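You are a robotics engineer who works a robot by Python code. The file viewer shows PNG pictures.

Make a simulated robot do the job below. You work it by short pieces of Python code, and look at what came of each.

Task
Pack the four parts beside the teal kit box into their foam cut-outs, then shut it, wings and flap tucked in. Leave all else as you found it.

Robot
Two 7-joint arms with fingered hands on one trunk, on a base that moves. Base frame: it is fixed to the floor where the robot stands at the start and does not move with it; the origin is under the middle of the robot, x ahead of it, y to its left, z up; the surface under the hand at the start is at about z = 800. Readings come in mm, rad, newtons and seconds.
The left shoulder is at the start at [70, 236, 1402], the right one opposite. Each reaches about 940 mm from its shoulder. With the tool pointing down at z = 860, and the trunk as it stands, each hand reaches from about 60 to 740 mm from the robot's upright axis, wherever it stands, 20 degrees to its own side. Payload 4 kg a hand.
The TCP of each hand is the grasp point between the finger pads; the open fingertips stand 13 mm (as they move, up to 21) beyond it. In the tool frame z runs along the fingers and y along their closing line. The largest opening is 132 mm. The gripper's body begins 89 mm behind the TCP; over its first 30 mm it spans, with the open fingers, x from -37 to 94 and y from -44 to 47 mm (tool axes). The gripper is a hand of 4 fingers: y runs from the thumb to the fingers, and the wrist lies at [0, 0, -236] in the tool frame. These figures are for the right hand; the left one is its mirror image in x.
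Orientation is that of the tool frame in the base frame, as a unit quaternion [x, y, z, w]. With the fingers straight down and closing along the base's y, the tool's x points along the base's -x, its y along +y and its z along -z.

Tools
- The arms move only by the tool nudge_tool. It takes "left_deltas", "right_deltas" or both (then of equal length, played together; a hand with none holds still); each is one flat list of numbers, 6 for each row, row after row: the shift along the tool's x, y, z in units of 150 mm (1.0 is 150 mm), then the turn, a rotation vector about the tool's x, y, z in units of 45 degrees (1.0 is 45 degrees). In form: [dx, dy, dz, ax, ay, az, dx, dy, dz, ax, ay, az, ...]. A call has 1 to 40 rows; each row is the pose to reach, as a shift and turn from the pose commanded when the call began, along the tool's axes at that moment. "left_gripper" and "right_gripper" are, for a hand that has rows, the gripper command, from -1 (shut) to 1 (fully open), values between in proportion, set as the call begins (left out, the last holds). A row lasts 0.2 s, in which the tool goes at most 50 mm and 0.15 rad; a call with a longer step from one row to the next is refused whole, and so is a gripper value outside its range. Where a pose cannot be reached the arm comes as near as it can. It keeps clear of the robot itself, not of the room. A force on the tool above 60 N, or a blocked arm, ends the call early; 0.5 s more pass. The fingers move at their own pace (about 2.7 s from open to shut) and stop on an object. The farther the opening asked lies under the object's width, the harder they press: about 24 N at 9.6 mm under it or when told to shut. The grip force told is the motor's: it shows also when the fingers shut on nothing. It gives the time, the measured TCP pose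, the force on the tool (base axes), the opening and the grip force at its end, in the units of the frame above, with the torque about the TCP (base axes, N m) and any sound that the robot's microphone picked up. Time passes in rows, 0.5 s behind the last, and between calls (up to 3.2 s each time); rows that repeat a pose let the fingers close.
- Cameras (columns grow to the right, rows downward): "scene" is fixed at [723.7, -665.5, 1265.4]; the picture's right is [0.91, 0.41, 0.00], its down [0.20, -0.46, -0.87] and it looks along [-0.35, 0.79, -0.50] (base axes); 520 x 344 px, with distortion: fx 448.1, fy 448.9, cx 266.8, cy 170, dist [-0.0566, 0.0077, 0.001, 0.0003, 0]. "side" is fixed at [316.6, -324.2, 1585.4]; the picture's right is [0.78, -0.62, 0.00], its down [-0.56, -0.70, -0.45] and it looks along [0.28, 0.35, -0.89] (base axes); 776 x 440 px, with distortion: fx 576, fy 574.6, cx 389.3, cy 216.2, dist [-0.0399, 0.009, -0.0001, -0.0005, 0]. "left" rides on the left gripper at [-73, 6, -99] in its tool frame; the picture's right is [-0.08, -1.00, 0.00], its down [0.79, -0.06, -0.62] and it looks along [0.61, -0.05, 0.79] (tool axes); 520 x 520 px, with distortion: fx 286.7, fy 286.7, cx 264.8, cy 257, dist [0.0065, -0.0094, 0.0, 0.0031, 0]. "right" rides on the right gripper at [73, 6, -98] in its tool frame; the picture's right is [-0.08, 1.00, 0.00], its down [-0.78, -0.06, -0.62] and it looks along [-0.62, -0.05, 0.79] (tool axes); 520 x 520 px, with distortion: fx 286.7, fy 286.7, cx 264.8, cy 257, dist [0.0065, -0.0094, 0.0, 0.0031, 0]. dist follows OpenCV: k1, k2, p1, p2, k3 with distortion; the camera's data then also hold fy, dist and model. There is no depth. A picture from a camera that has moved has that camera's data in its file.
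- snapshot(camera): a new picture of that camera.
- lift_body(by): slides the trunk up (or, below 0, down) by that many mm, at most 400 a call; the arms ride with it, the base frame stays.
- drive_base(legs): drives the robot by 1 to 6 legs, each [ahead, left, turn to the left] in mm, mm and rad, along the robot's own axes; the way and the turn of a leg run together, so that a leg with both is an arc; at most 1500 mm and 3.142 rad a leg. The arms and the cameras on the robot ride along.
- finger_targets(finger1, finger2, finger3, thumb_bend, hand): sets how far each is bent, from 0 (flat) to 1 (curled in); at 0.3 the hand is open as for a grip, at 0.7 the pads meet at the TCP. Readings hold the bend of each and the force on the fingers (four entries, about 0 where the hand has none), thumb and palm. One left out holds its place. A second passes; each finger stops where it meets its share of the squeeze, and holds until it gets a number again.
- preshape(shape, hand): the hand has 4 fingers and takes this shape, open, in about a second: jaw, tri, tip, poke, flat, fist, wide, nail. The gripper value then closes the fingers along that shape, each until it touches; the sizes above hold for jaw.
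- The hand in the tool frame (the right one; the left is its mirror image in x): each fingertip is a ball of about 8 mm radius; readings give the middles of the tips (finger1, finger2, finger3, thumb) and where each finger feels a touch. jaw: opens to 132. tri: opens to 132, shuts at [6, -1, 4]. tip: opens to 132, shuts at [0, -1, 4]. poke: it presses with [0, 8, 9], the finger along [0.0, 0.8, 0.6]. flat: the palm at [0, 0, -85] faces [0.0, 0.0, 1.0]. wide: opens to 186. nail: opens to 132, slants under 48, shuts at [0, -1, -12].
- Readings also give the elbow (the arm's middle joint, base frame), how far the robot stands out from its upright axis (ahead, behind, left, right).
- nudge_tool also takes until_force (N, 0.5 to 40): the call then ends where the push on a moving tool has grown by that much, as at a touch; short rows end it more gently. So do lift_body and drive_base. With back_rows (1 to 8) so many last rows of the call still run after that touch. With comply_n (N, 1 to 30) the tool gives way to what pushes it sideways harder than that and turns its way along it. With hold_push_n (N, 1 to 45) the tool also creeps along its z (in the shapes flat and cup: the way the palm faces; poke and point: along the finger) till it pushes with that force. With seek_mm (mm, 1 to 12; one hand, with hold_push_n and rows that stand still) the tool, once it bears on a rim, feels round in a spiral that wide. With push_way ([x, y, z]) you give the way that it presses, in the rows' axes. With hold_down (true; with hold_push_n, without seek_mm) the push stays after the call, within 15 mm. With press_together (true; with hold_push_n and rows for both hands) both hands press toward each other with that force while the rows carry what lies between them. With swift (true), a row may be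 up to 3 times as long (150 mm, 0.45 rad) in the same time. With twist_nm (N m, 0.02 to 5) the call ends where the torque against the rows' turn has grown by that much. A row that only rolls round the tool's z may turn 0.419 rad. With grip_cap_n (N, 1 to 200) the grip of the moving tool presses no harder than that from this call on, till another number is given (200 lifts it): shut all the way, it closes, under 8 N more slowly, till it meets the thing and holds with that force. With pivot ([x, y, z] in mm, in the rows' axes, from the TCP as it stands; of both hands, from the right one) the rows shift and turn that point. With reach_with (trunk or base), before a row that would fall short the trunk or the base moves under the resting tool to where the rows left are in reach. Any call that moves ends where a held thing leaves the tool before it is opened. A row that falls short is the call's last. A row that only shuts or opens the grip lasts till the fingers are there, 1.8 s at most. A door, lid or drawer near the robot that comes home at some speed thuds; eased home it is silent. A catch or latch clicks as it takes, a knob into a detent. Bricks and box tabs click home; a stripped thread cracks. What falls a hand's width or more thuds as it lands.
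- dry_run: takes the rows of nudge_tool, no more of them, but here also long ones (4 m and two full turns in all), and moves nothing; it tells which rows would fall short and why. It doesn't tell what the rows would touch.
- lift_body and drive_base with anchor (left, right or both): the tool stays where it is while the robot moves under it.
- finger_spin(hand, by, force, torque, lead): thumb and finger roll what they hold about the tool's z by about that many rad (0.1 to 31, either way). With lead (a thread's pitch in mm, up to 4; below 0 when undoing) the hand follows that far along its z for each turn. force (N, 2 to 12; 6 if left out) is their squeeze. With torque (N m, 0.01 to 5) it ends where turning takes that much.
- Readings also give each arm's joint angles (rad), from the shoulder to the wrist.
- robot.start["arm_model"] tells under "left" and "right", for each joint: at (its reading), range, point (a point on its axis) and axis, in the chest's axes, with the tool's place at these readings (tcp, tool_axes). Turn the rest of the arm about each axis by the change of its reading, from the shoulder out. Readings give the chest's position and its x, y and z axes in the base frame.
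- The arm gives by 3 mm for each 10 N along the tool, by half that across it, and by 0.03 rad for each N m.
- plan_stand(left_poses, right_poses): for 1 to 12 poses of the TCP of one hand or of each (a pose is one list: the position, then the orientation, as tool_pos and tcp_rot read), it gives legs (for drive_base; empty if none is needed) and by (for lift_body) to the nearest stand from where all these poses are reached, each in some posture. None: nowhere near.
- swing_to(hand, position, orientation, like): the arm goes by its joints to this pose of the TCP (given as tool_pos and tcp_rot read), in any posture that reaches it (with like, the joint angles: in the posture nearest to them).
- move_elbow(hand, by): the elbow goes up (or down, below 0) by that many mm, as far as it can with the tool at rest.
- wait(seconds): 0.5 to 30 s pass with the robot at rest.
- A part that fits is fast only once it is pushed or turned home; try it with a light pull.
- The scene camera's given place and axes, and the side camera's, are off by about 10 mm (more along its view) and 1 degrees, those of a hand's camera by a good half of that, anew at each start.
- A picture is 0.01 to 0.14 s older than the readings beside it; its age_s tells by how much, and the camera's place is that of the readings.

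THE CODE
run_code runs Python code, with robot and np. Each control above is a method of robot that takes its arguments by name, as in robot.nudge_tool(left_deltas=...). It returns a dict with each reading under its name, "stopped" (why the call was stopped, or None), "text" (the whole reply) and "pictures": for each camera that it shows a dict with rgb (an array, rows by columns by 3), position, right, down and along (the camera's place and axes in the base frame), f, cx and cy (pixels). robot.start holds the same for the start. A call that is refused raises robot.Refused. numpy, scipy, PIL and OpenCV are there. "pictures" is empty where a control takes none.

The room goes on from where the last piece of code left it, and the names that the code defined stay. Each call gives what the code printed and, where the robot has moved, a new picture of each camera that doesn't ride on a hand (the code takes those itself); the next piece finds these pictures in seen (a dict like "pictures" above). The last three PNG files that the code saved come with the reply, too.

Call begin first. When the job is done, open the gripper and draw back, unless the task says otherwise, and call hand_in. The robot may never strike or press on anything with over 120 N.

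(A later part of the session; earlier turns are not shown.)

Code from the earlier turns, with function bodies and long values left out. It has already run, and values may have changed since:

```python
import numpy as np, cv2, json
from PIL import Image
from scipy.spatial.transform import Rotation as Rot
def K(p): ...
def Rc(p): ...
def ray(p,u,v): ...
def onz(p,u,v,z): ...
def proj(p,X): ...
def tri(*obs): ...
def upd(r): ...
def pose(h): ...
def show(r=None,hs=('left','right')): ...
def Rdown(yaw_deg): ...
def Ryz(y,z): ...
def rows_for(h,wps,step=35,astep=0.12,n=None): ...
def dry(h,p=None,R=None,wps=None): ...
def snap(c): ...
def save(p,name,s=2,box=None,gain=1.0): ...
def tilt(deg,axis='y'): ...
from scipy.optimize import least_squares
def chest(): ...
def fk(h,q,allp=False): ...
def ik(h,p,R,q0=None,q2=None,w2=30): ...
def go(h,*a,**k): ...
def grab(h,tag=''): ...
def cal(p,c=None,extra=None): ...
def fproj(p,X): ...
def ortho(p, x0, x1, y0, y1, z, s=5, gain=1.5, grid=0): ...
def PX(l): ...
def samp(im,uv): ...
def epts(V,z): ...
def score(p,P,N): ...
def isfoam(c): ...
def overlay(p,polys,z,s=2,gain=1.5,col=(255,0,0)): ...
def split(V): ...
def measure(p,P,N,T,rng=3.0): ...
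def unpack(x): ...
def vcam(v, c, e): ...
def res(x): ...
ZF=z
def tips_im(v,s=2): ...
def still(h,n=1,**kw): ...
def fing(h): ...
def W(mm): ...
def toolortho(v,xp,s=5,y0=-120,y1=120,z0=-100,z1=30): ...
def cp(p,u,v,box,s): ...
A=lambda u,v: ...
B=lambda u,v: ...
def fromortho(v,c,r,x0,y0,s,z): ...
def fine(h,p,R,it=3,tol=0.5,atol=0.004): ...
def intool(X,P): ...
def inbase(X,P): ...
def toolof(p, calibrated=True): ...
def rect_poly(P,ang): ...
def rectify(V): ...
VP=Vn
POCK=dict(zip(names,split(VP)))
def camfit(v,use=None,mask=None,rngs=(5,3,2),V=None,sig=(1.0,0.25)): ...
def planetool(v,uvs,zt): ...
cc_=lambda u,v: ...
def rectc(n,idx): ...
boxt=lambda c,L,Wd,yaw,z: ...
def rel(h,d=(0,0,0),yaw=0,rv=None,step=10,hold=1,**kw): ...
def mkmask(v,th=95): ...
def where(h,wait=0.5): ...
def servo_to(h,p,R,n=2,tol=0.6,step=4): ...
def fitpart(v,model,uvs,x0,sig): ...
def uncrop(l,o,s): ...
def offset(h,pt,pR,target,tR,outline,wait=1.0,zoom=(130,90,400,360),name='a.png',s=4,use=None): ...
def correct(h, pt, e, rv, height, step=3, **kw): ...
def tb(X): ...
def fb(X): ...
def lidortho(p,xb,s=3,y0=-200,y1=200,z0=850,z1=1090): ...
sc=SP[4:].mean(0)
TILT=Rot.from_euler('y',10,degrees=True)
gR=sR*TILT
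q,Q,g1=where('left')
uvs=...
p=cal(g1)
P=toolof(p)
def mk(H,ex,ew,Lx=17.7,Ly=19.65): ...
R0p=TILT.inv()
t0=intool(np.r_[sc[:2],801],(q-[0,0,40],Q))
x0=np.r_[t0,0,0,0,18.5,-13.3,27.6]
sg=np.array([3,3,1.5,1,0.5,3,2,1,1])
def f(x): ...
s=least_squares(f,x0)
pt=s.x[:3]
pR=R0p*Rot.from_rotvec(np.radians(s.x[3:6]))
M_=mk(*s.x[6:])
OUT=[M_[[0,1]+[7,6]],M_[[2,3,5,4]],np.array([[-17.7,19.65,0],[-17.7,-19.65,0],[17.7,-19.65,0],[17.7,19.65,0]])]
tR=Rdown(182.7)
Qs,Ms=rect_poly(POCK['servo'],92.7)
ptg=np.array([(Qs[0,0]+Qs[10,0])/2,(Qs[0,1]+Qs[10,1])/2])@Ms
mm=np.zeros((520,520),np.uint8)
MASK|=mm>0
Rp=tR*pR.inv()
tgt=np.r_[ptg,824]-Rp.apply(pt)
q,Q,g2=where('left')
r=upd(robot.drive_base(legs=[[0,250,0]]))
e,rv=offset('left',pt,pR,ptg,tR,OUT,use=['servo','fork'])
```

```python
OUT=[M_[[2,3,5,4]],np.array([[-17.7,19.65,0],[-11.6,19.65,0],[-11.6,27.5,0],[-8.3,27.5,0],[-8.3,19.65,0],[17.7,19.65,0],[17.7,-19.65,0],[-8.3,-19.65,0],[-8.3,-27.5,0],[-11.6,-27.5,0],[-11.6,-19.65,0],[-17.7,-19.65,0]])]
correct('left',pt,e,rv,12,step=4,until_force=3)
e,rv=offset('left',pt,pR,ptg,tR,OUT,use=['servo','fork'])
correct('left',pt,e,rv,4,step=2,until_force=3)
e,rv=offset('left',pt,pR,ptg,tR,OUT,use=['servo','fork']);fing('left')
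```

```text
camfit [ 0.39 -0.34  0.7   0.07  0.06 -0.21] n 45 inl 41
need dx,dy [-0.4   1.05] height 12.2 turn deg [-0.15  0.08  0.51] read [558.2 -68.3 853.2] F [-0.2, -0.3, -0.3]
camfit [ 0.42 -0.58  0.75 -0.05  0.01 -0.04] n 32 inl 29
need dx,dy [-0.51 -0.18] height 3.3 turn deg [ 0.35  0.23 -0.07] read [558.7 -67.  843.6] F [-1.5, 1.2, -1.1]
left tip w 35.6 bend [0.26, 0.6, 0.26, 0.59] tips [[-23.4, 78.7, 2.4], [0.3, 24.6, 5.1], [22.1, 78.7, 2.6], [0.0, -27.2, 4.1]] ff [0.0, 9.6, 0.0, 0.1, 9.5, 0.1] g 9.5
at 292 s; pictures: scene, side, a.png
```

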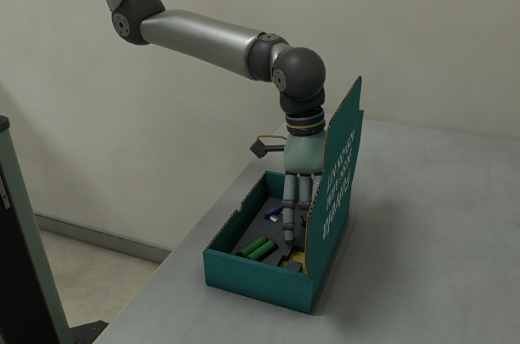

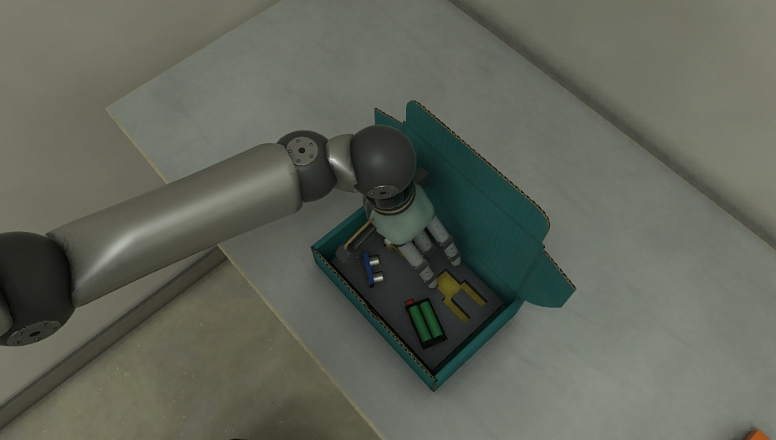

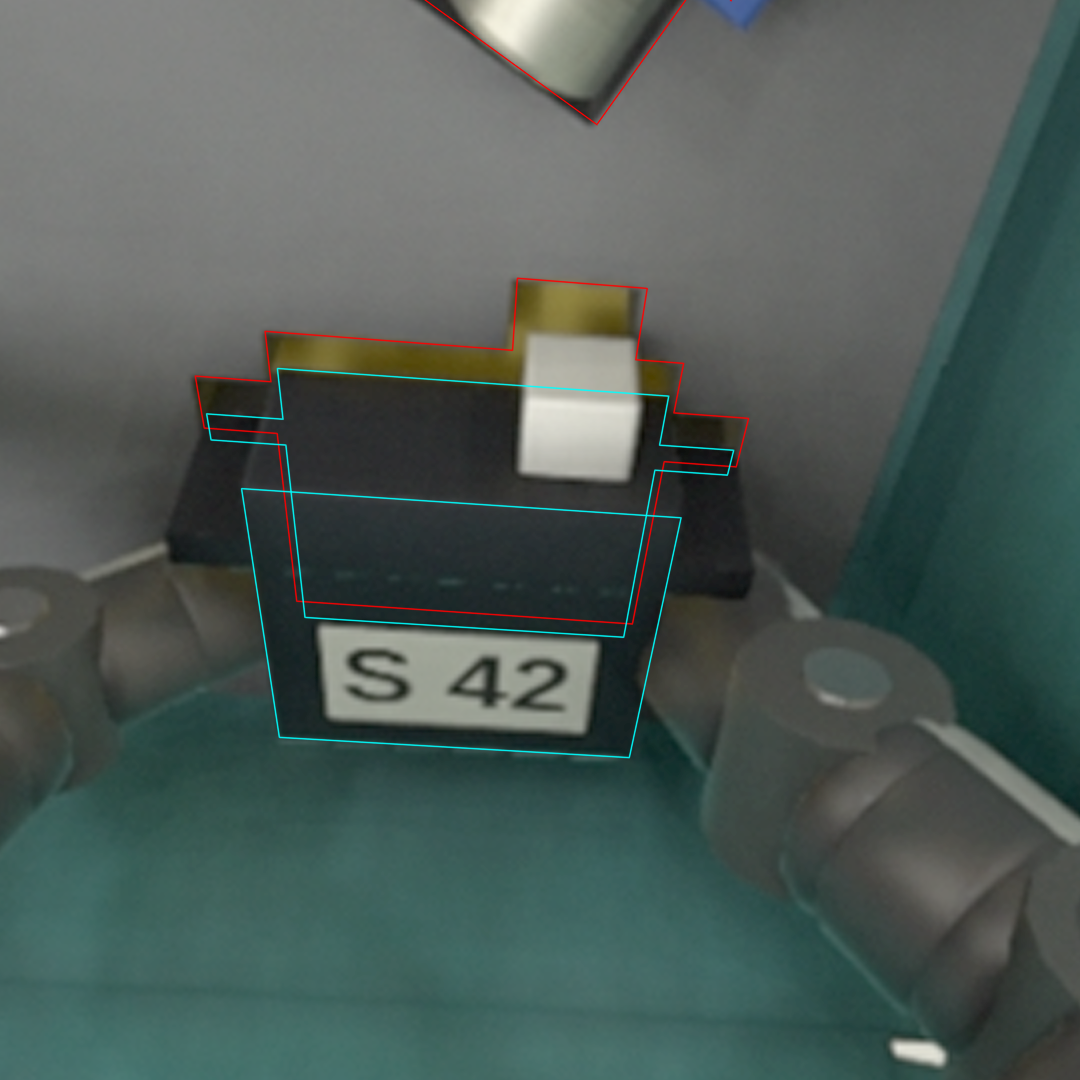

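```python
rel('left',[-1.0,-0.1,0.3])
e,rv=offset('left',pt,pR,ptg,tR,OUT,use=['servo','fork'])
rel('left',[0,0,-6],step=1,until_force=2.5)
e,rv=offset('left',pt,pR,ptg,tR,OUT,use=['servo','fork']);fing('left')
```

```text
camfit [-0.72 -0.56 -0.2  -0.1   0.1  -0.01] n 34 inl 31
need dx,dy [ 0.19 -0.72] height 4.2 turn deg [ 0.35  0.19 -0.08] read [557.  -65.3 844.5] F [-0.3, -0.2, 0.3]
camfit [ 0.76  0.13  0.73 -0.04 -0.05  0.11] n 17 inl 16
need dx,dy [ 1.27 -1.01] height -1.3 turn deg [ 0.21  0.21 -0.12] read [557.8 -65.7 837.5] F [-0.7, 0.2, 0.1]
left tip w 35.6 bend [0.26, 0.6, 0.26, 0.59] tips [[-23.4, 78.7, 2.4], [0.3, 24.6, 5.1], [22.1, 78.7, 2.6], [0.0, -27.2, 4.1]] ff [0.0, 9.5, 0.0, 0.0, 9.6, 0.0] g 10.0
at 296 s; pictures: scene, side, a.png
```

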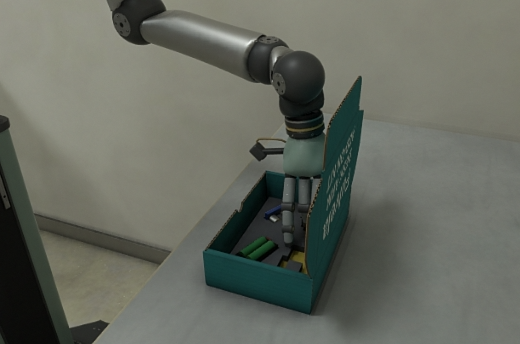

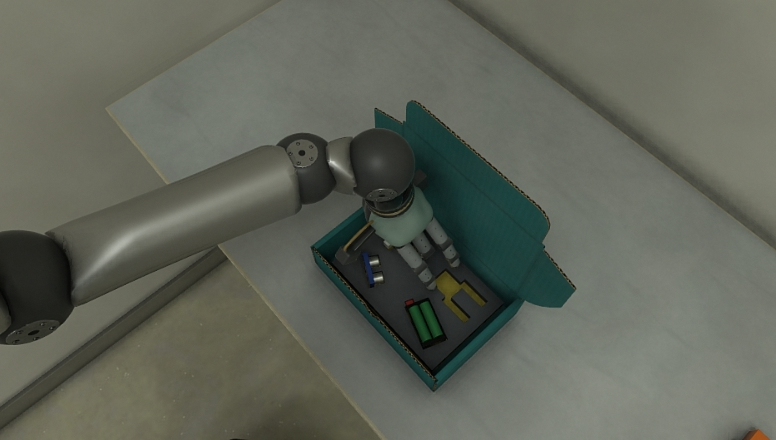

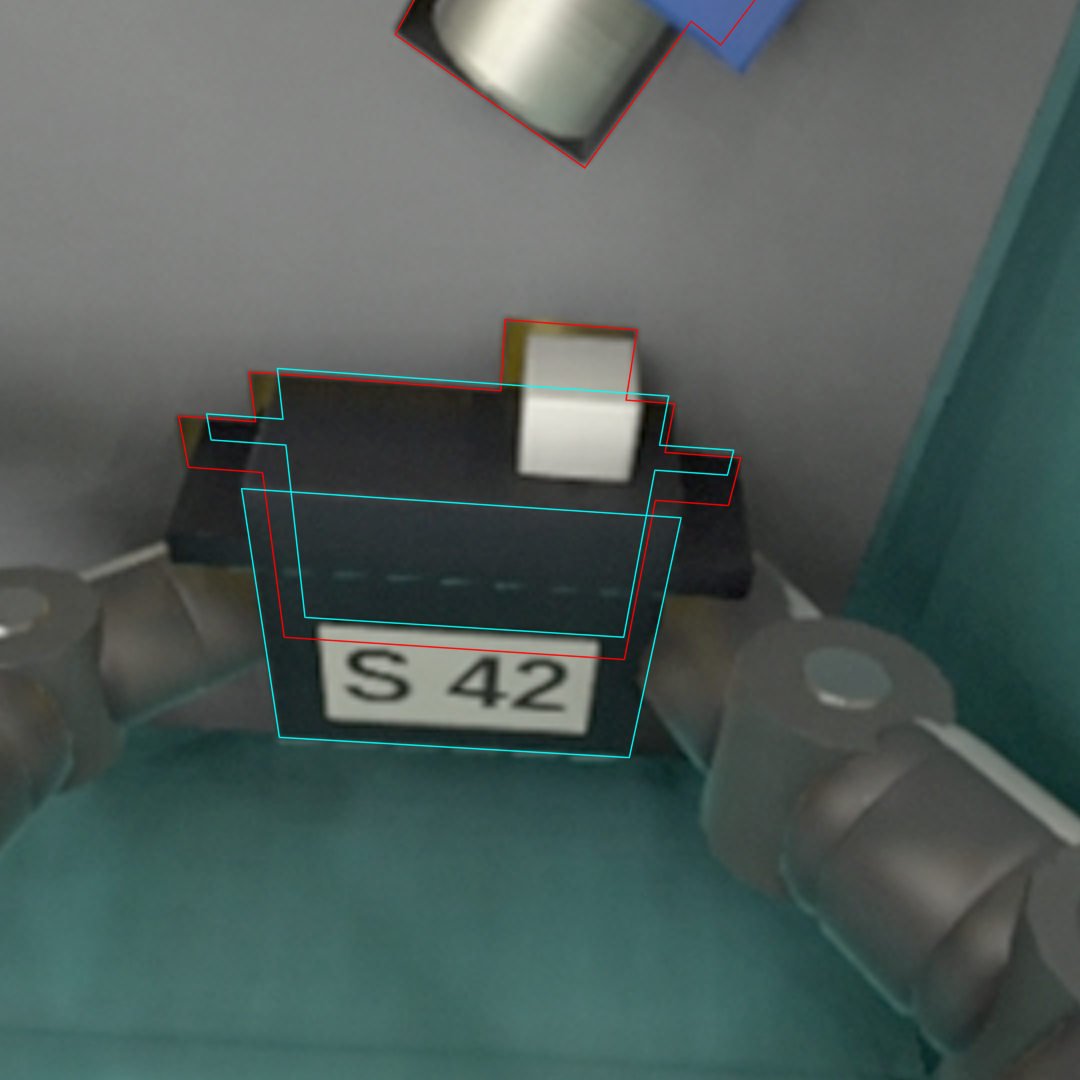

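```python
rel('left',[0.3,-0.9,0],step=1)
e,rv=offset('left',pt,pR,ptg,tR,OUT,use=['servo','fork'],wait=0.5)
r=still('left',6,grip=W(44));fing('left');show(hs=('left',))
v=grab('left','rel')
rel('left',[0,-1,18],step=4)
rel('left',[-25,-5,45],step=15)
v2=grab('left','chk');p=camfit(v2,use=['fork'],mask=None)
save(v,'a.png',4,(130,90,400,360),gain=1.7)
Image.fromarray(overlay(p,split(VP),ZF,4,gain=1.8)[400:1300,400:1600]).save('b.png')
save(snap('scene'),'c.png',6,(195,160,340,320),gain=1.7)
```

```text
camfit [ 0.24 -0.57  0.66 -0.06 -0.01  0.03] n 17 inl 17
need dx,dy [0.34 0.  ] height -1.2 turn deg [ 0.29  0.24 -0.07] read [558.6 -66.6 838.9] F [-0.8, 0.6, -1.1]
left tip w 43.8 bend [0.02, 0.57, 0.02, 0.57] tips [[-23.5, 101.8, -11.8], [-0.5, 30.7, 5.2], [22.5, 102.0, -11.5], [-0.3, -31.9, 4.2]] ff [0.0, 0.1, 0.1, 0.1, 0.0, 0.1] g 0.0
t 299.6 stopped None
  left [558.5, -66.5, 838.9] y [ 0.048 -0.999  0.006] z [ 0.173  0.002 -0.985] F [-0.5, 0.0, 0.3] w 43.8 g 0.0 q [0.183, 0.094, -0.171, 1.375, -0.424, -1.346, -0.93]
camfit [-0.31 -0.04  0.55 -0.05  0.08 -0.05] n 104 inl 102
at 302 s; pictures: scene, side, a.png, b.png, c.png
```

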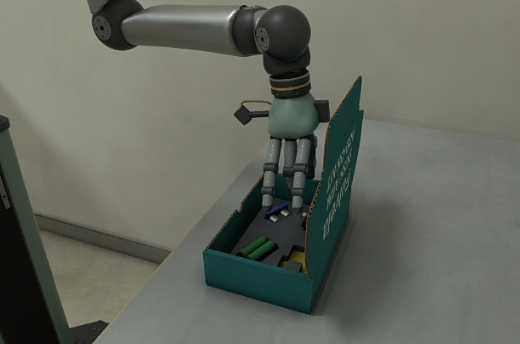

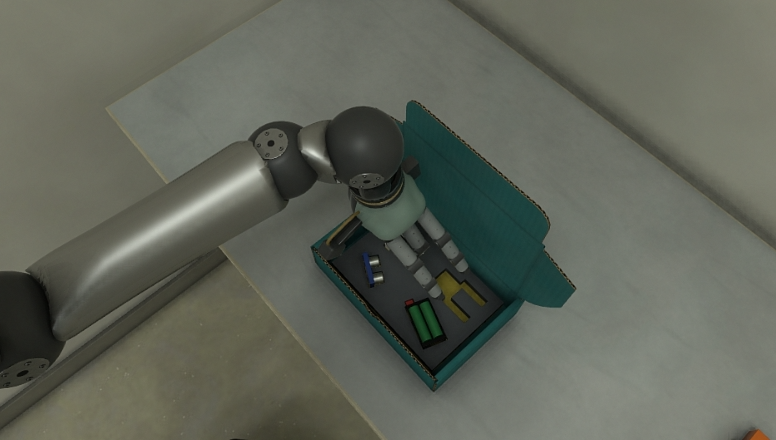

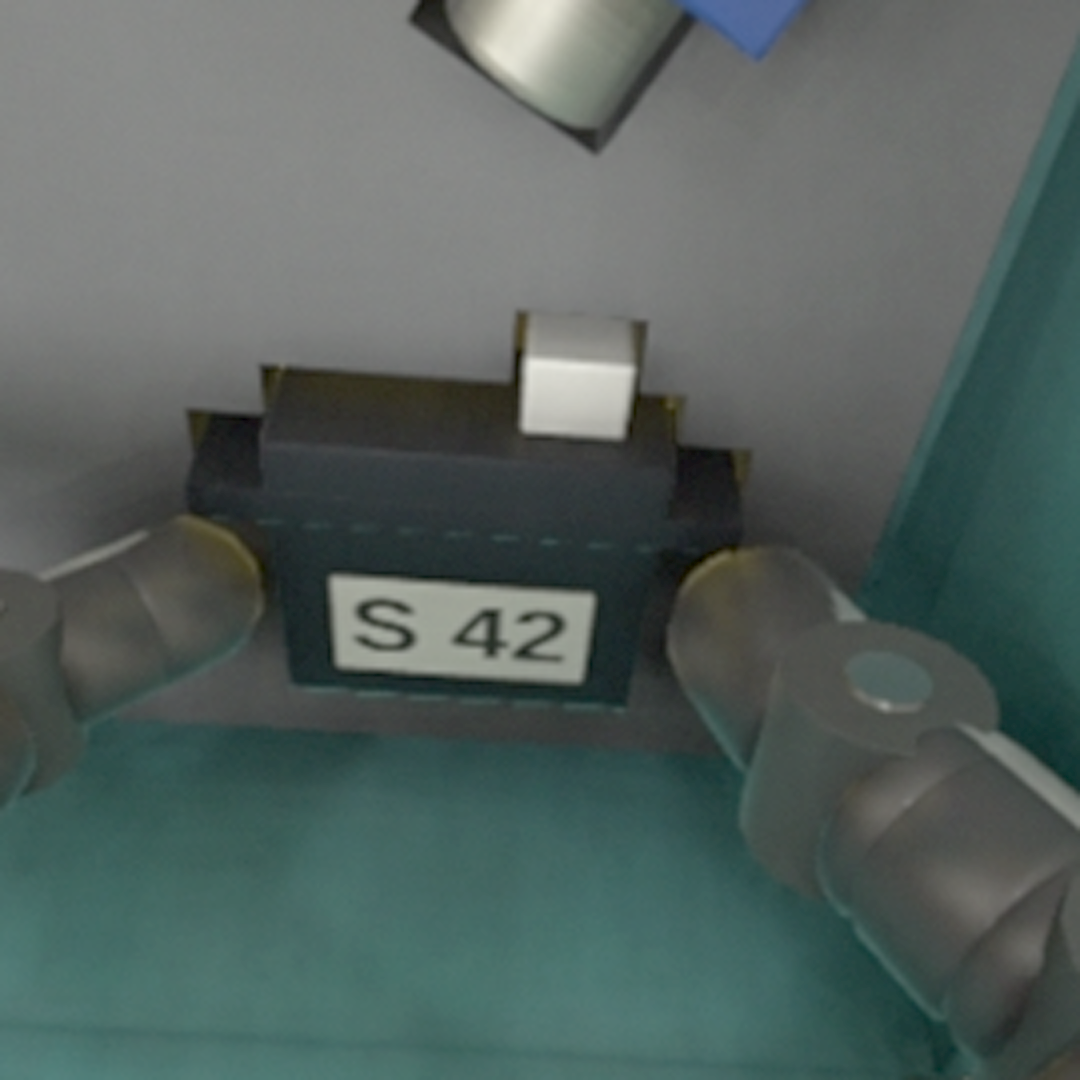

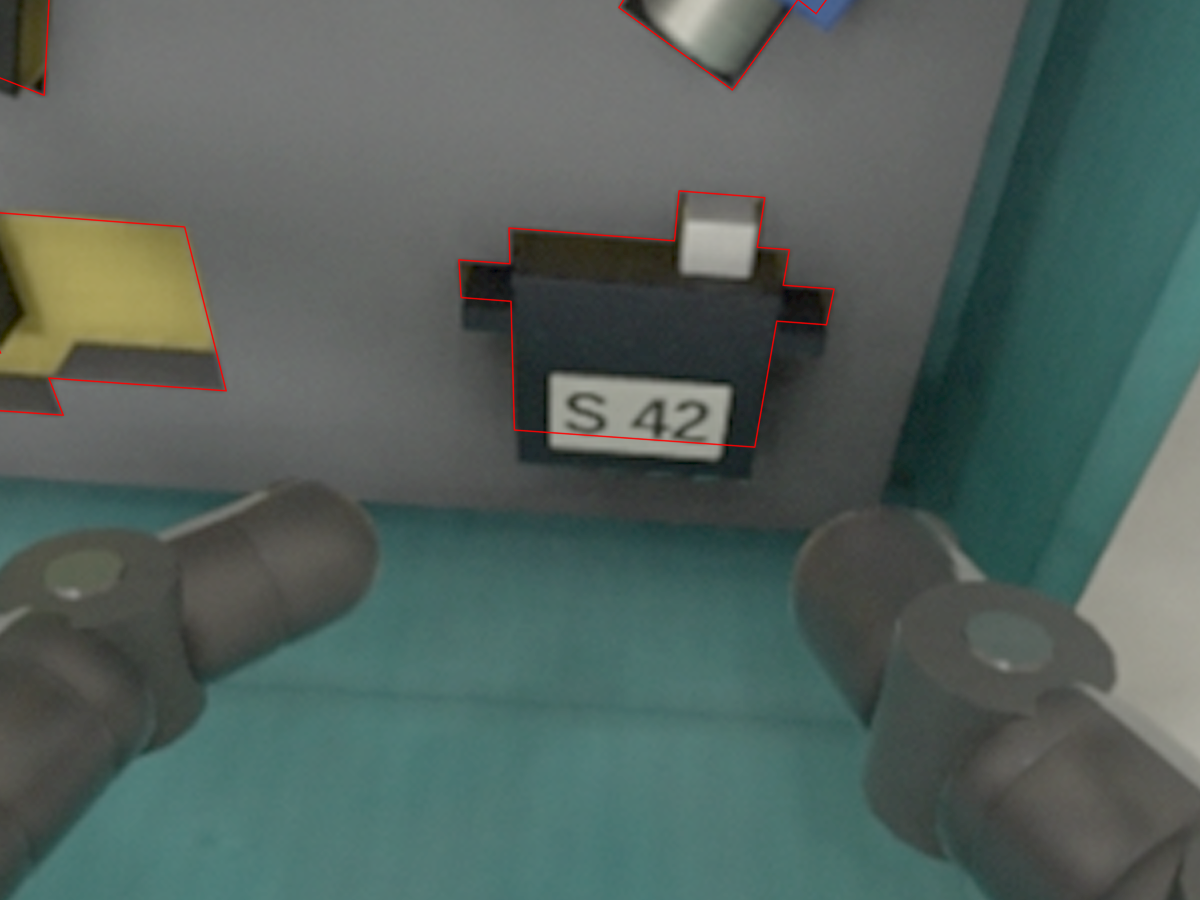

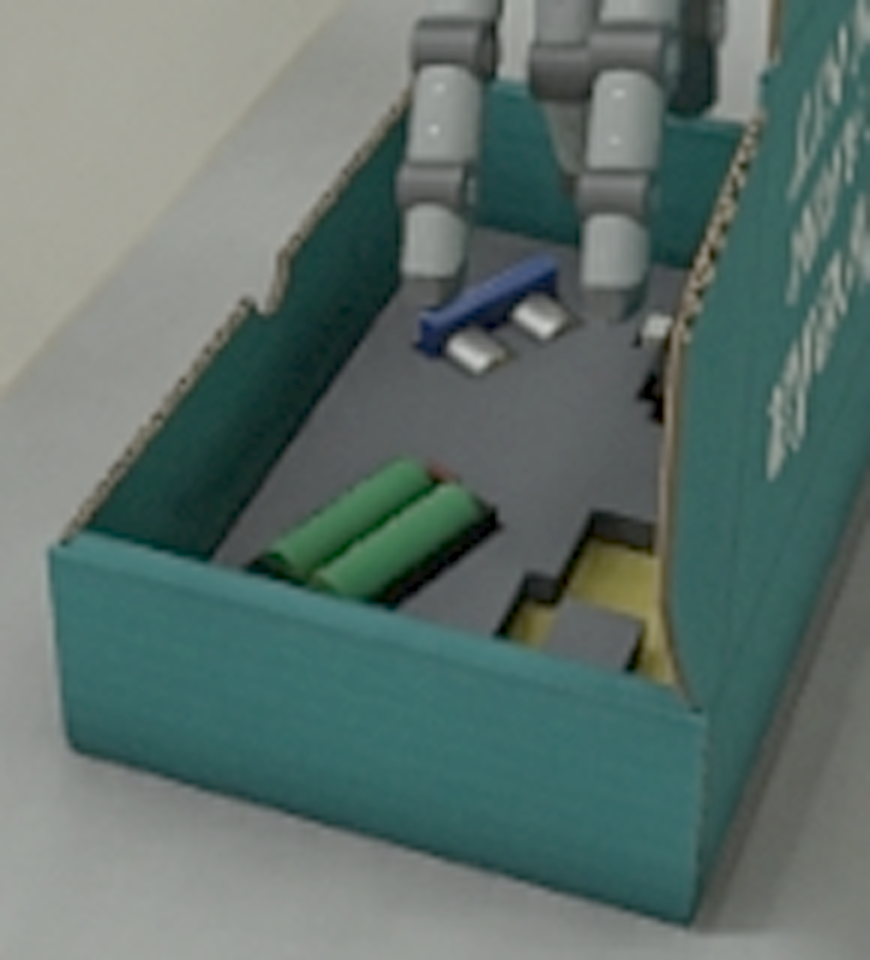

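```python
go('left',wps=[([490,-50,940],None),([380,110,950],Rdown(180))])
upd(robot.preshape(shape='jaw',hand='left'))
r=upd(robot.drive_base(legs=[[80,-30,0]]));show();print(r['robot x, y, heading'])
still('right',1,grip=W(100))
go('right',wps=[([600,-580,920],Rdown(0)),([680,-560,880],Rdown(0))]);q,Q,f1=where('right')
save(f1,'a.png',2,gain=1.3)
```

```text
t 304.5 stopped None
  left [379.4, 111.8, 950.0] y [ 0.008 -1.    -0.   ] z [-0.004 -0.    -1.   ] F [1.0, -0.2, -0.8] w 43.8 g 0.1 q [-0.086, -0.187, 0.559, 2.049, -0.36, -1.897, -1.792]
t 307.1 stopped None
  left [458.6, 82.4, 950.7] y [ 0.006 -1.    -0.004] z [-0.006  0.004 -1.   ] F [0.4, -0.3, 0.0] w 131.4 g 0.0 q [-0.087, -0.185, 0.555, 2.051, -0.361, -1.899, -1.789]
  right [481.7, -653.9, 960.0] y [0. 1. 0.] z [ 0.  0. -1.] F [-0.3, 0.1, 0.2] w 132.1 g 0.1 q [-0.096, 0.031, 0.33, 1.998, 0.176, -1.92, -2.068]
[89.0, -275.8, -0.003]
t 311.1 stopped None
  right [679.9, -557.2, 879.9] y [-0.002  1.    -0.002] z [-0.004 -0.002 -1.   ] F [0.1, 0.4, 0.7] w 99.6 g 0.0 q [0.401, 0.026, 0.054, 1.18, 0.141, -1.581, -1.778]
at 312 s; pictures: scene, side, a.png
```

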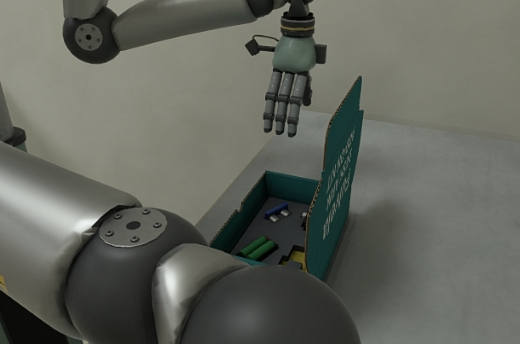

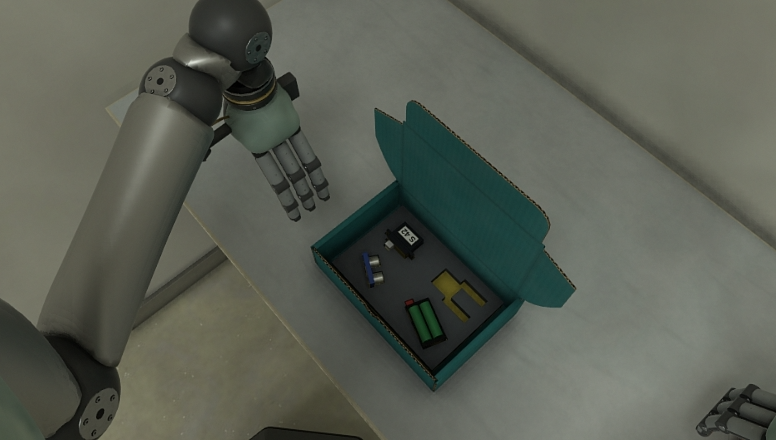

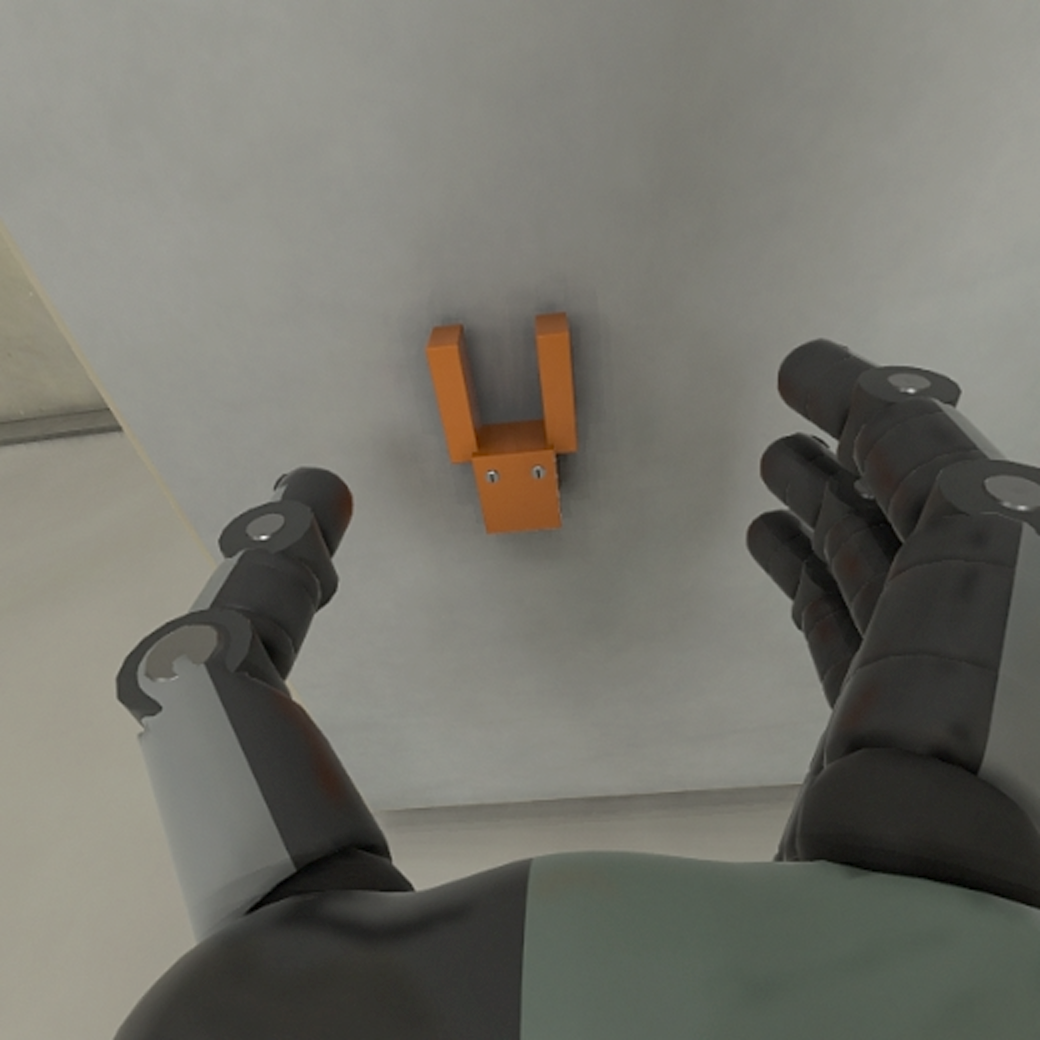

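```python
go('right',[700,-560,870],Rdown(-70));q,Q,f2=where('right')
go('right',[700,-560,870],Rdown(-140));q,Q,f3=where('right')
FV=(f1,f2,f3)
ims=[ortho(cal(v),650,760,-600,-520,820,6,grid=20,gain=1.3) for v in FV]
Image.fromarray(np.hstack(ims)).save('a.png')
```

```text
t 314.2 stopped None
  right [701.9, -561.2, 869.0] y [0.939 0.343 0.001] z [-0.001  0.006 -1.   ] F [-0.9, 0.7, 0.5] w 99.6 g 0.0 q [0.552, -0.045, 0.084, 0.934, 0.707, -1.452, -1.103]
t 317.3 stopped None
  right [699.8, -560.1, 870.9] y [ 0.645 -0.765  0.003] z [ 0.003 -0.001 -1.   ] F [0.3, -0.2, -0.3] w 99.6 g 0.1 q [0.696, -0.157, 0.328, 0.77, 1.121, -1.206, -0.387]
at 318 s; pictures: scene, side, a.png
```

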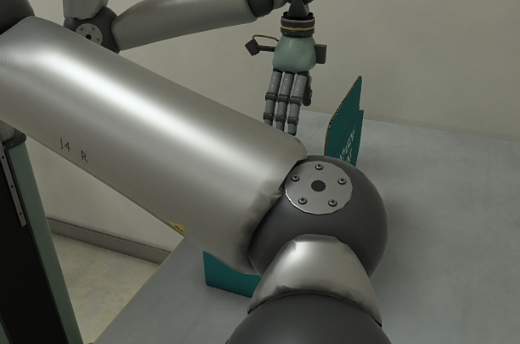

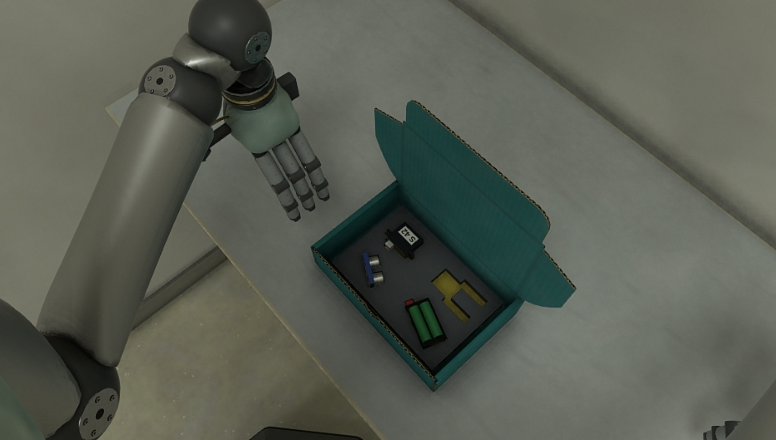

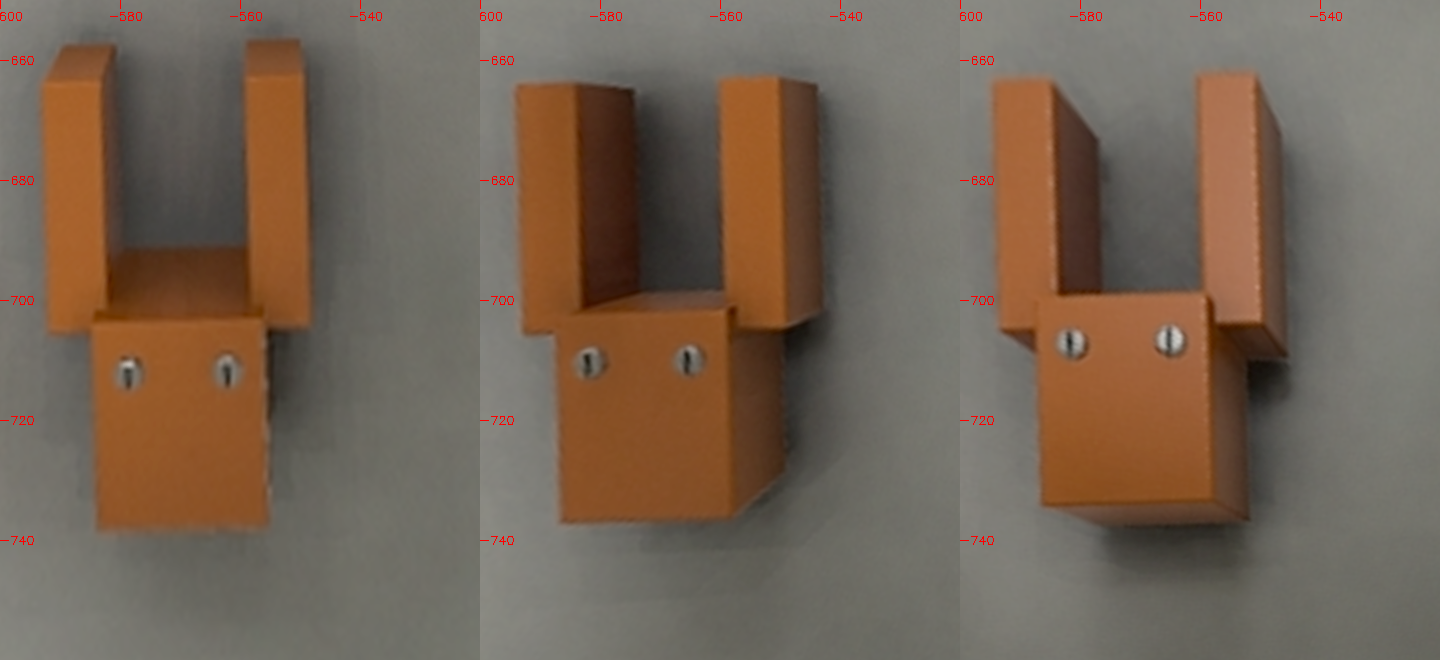

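```python
cs=[np.array([(92,321),(263,318),(268,526),(97,529),(42,84),(102,82),(246,77),(304,75),(49,333),(311,328)]),
np.array([(555,313),(727,309),(732,517),(560,522),(516,85),(575,83),(719,78),(779,77),(523,334),(786,328)])-[480,0],
np.array([(1036,296),(1207,292),(1212,499),(1041,505),(993,81),(1052,79),(1197,73),(1256,72),(1000,330),(1262,323)])-[960,0]]
FP=[]
for k in range(10):
    X,e=tri(*[fromortho(v,*cs[i][k],650,-600,6,820) for i,v in enumerate(FV)]);FP.append(X);print(X,e)
FP=np.array(FP);fc=FP[:4].mean(0);d=FP[[2,3]].mean(0)-FP[4:8].mean(0);fang=np.degrees(np.arctan2(d[1],d[0]));print(fc,fang)
fR=Rdown(fang-90);print(fR.inv().apply(FP-fc).round(1))
print(tri(fromortho(f2,817-480,85,650,-600,6,820),fromortho(f3,1281-960,132,650,-600,6,820),fromortho(f1,299,40,650,-600,6,820)))
```

```text
[ 701.1 -584.5  824.7] [0.7, 0.3, 0.5]
[ 700.5 -556.7  824.7] [0.6, 0.2, 0.6]
[ 734.  -555.8  825. ] [0.6, 0.2, 0.6]
[ 734.9 -583.6  824.7] [0.7, 0.3, 0.5]
[ 664.  -593.4  820.8] [0.6, 0.2, 0.6]
[ 663.7 -583.5  820.9] [0.8, 0.2, 0.6]
[ 662.8 -559.6  821.1] [0.7, 0.3, 0.5]
[ 662.6 -549.9  820.8] [0.6, 0.3, 0.6]
[ 705.3 -592.2  821. ] [0.6, 0.2, 0.6]
[ 704.3 -548.7  821.2] [0.6, 0.2, 0.6]
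[ 717.625 -570.15   824.775] 1.5291342942512087
[[-13.9 -16.9   0.1]
 [ 13.9 -16.8   0.1]
 [ 13.9  16.8  -0.2]
 [-13.9  16.9   0.1]
 [-21.8 -54.2   4. ]
 [-11.9 -54.3   3.9]
 [ 12.  -54.5   3.7]
 [ 21.7 -54.5   4. ]
 [-21.7 -12.9   3.8]
 [ 21.8 -12.7   3.6]]
(array([ 662.8, -550. ,  803.1]), [0.3, 0.6, 0.6])
at 318 s; pictures: none, as the robot has not moved
```

```python
TILTR=Rot.from_euler('y',-10,degrees=True)
gR=fR*TILTR;print(gR.apply([0,0,1]),(Rdown(2.7)*TILTR).apply([0,0,1]))
gp=fc.copy();gp[2]=817.3;gp=gp-gR.apply([0,-1,4.5]);print(gp)
still('right',1,grip=W(48),grip_cap_n=20)
upd(robot.finger_targets(hand='right',finger1=0.0,finger3=0.0));upd(robot.wait(seconds=1));fing('right')
go('right',gp+[0,0,40],gR)
v=servo_to('right',gp+[0,0,22],gR,1)
Image.fromarray(overlay(cal(v),[FP[:4],FP[[4,5]],FP[[6,7]],FP[[4,8]],FP[[7,9]]],0,3)[300:1100,300:1250]).save('a.png')
```

```text
[ 0.005 -0.174 -0.985] [ 0.173  0.008 -0.985]
[ 718.604 -569.342  821.732]
right fingers w 111.7 bend [0.15, 0.56, 0.15, 0.55] tips [[23.3, 89.7, -5.2], [0.3, 32.5, 4.9], [-22.5, 89.9, -4.6], [-0.7, -33.8, 3.8]] ff [0.1, 0.0, 0.0, 0.0, 0.0, 0.0] g 0.1
t 324.2 stopped None
  right [717.0, -570.3, 862.5] y [1.    0.02  0.001] z [ 0.005 -0.178 -0.984] F [-0.2, -0.1, 0.3] w 125.1 g 0.2 q [0.67, -0.079, 0.016, 0.688, 0.871, -1.244, -0.833]
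err [  0.91   0.51 -19.02] [ 0.002 -0.001  0.005]
err [-0.32  0.56 -1.12] [0.003 0.    0.007]
at 327 s; pictures: scene, side, a.png
```

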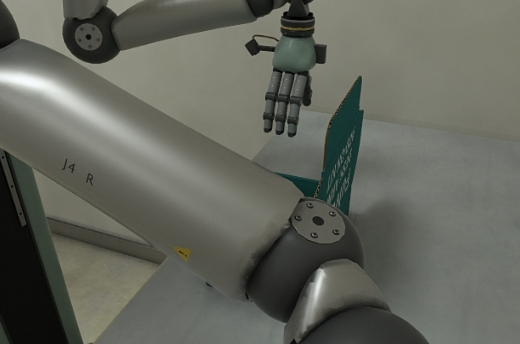

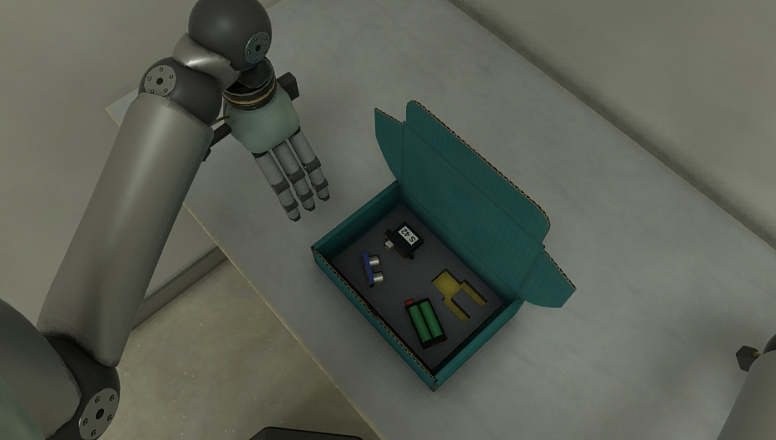

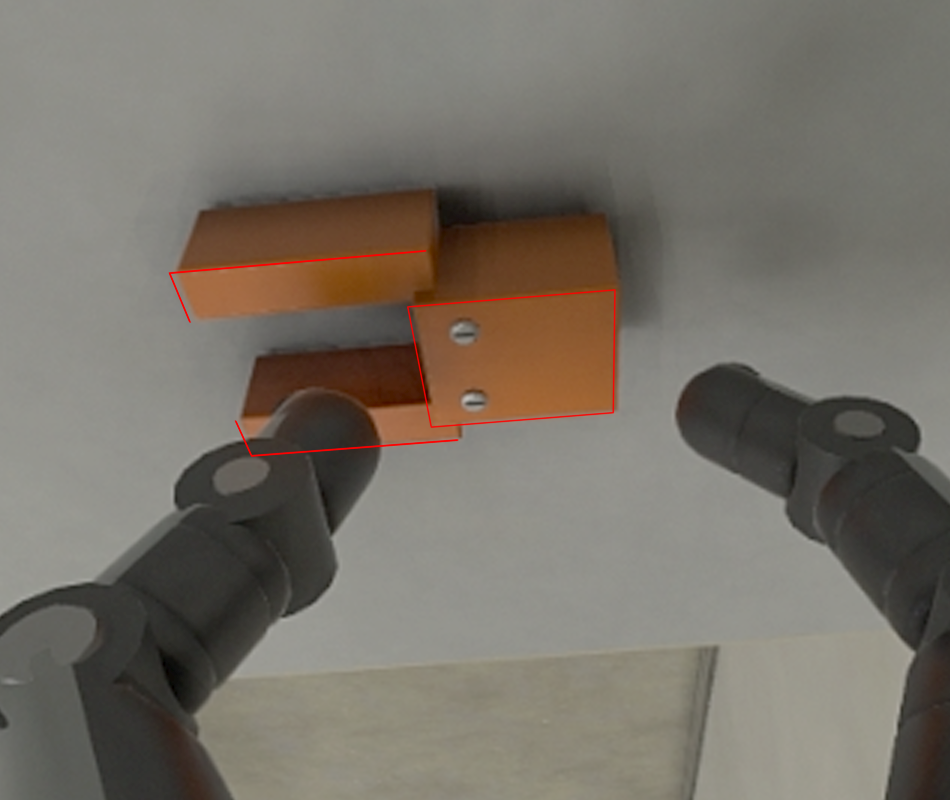

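```python
rel('right',[0.2,0.3,-22.6],yaw=0.35,step=3,until_force=3)
q,Q,v0=where('right');print(gp-q);fing('right')
Image.fromarray(overlay(cal(v0),[FP[:4],FP[[4,5]],FP[[6,7]],FP[[4,8]],FP[[7,9]]],0,3)[300:1100,300:1250]).save('a.png')
```

```text
[-1.06   0.409  1.138]
right fingers w 125.1 bend [0.0, 0.56, 0.0, 0.55] tips [[23.3, 102.5, -13.0], [0.3, 32.5, 4.9], [-23.1, 103.2, -12.9], [-0.7, -33.8, 3.8]] ff [0.0, 0.0, 0.0, 0.0, 0.0, 0.0] g 0.0
at 330 s; pictures: scene, side, a.png
```

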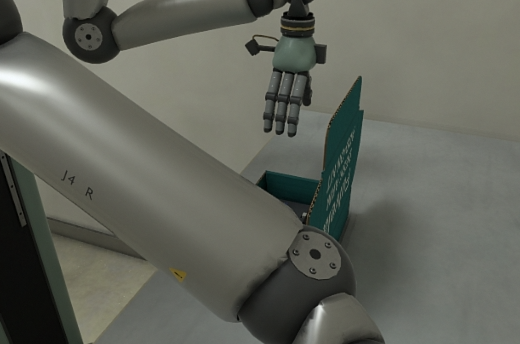

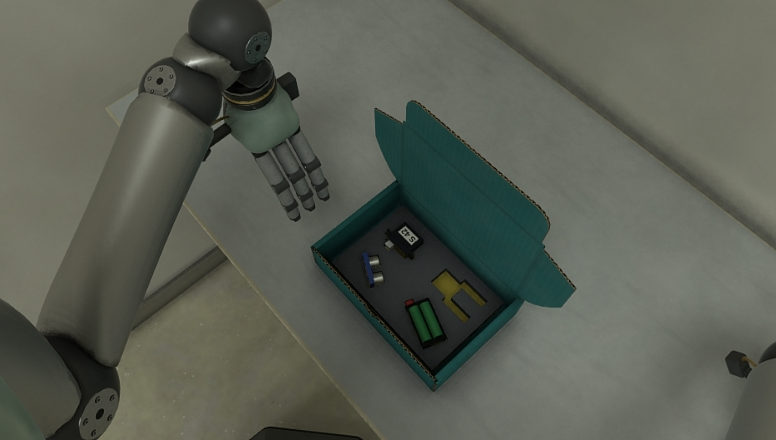

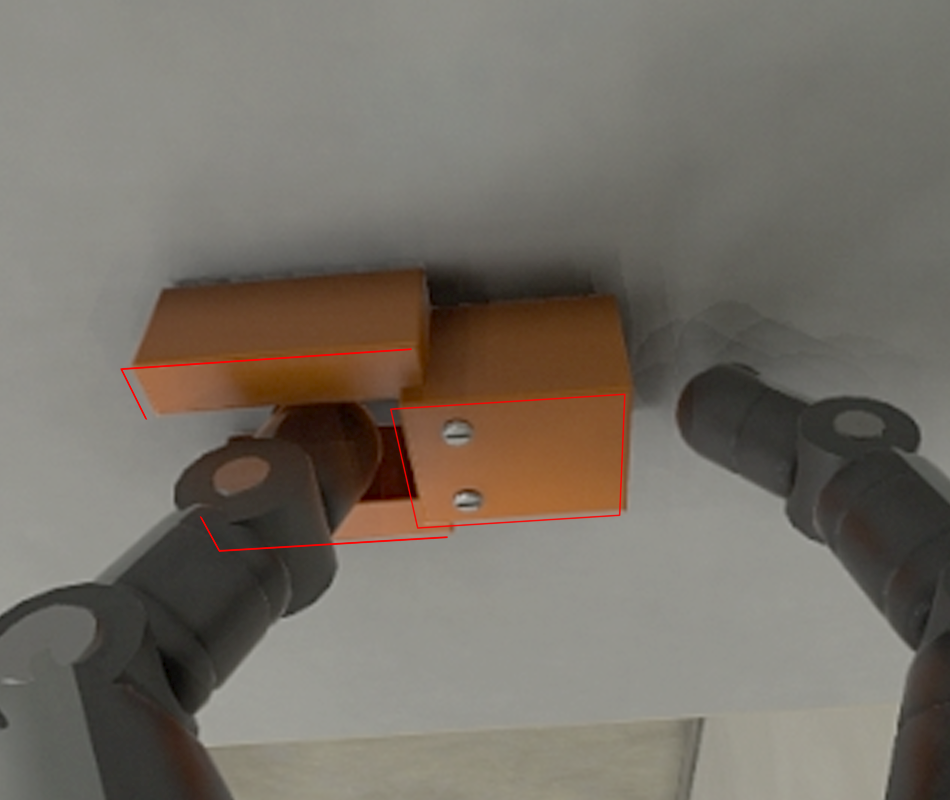

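```python
rel('right',[-0.6,0.2,0.6])
upd(robot.finger_targets(hand='right',finger2=0.585,thumb_bend=0.575));fing('right')
upd(robot.finger_targets(hand='right',finger2=0.72,thumb_bend=0.72));fing('right')
still('right',3);fing('right')
q0,Q0,g0=where('right');print(q0)
rel('right',[0,0,35],step=5);fing('right')
q,Q,g1=where('right')
save(np.hstack([v['rgb'][170:310,130:340] for v in(v0,g0,g1)]),'a.png',2.45,gain=1.3)
save(g1,'b.png',7,(135,175,335,300),gain=1.3)
```

```text
right fingers w 122.9 bend [0.0, 0.58, 0.0, 0.57] tips [[23.3, 102.5, -13.0], [-0.1, 28.5, 5.6], [-23.1, 103.2, -12.9], [-0.4, -30.8, 4.2]] ff [0.0, 0.1, 0.1, 0.1, 0.0, 0.0] g 0.0
right fingers w 110.1 bend [0.0, 0.57, 0.0, 0.67] tips [[23.3, 102.5, -13.0], [0.2, 28.4, 8.1], [-23.1, 103.2, -12.9], [-0.4, -18.8, 4.1]] ff [0.0, 8.4, 0.0, 0.0, 9.7, 0.1] g 8.8
right fingers w 110.2 bend [0.0, 0.57, 0.0, 0.67] tips [[23.3, 102.5, -13.0], [0.2, 28.4, 8.1], [-23.1, 103.2, -12.9], [-0.3, -17.8, 6.4]] ff [0.0, 8.2, 0.0, 0.1, 9.6, 0.0] g 8.6
[ 718.755 -568.997  822.587]
right fingers w 109.4 bend [0.0, 0.57, 0.0, 0.67] tips [[23.3, 102.5, -13.0], [0.2, 29.0, 7.6], [-23.1, 103.2, -12.9], [-0.3, -16.8, 4.7]] ff [0.0, 8.4, 0.0, 0.0, 8.4, 0.0] g 7.7
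at 336 s; pictures: scene, side, a.png, b.png
```

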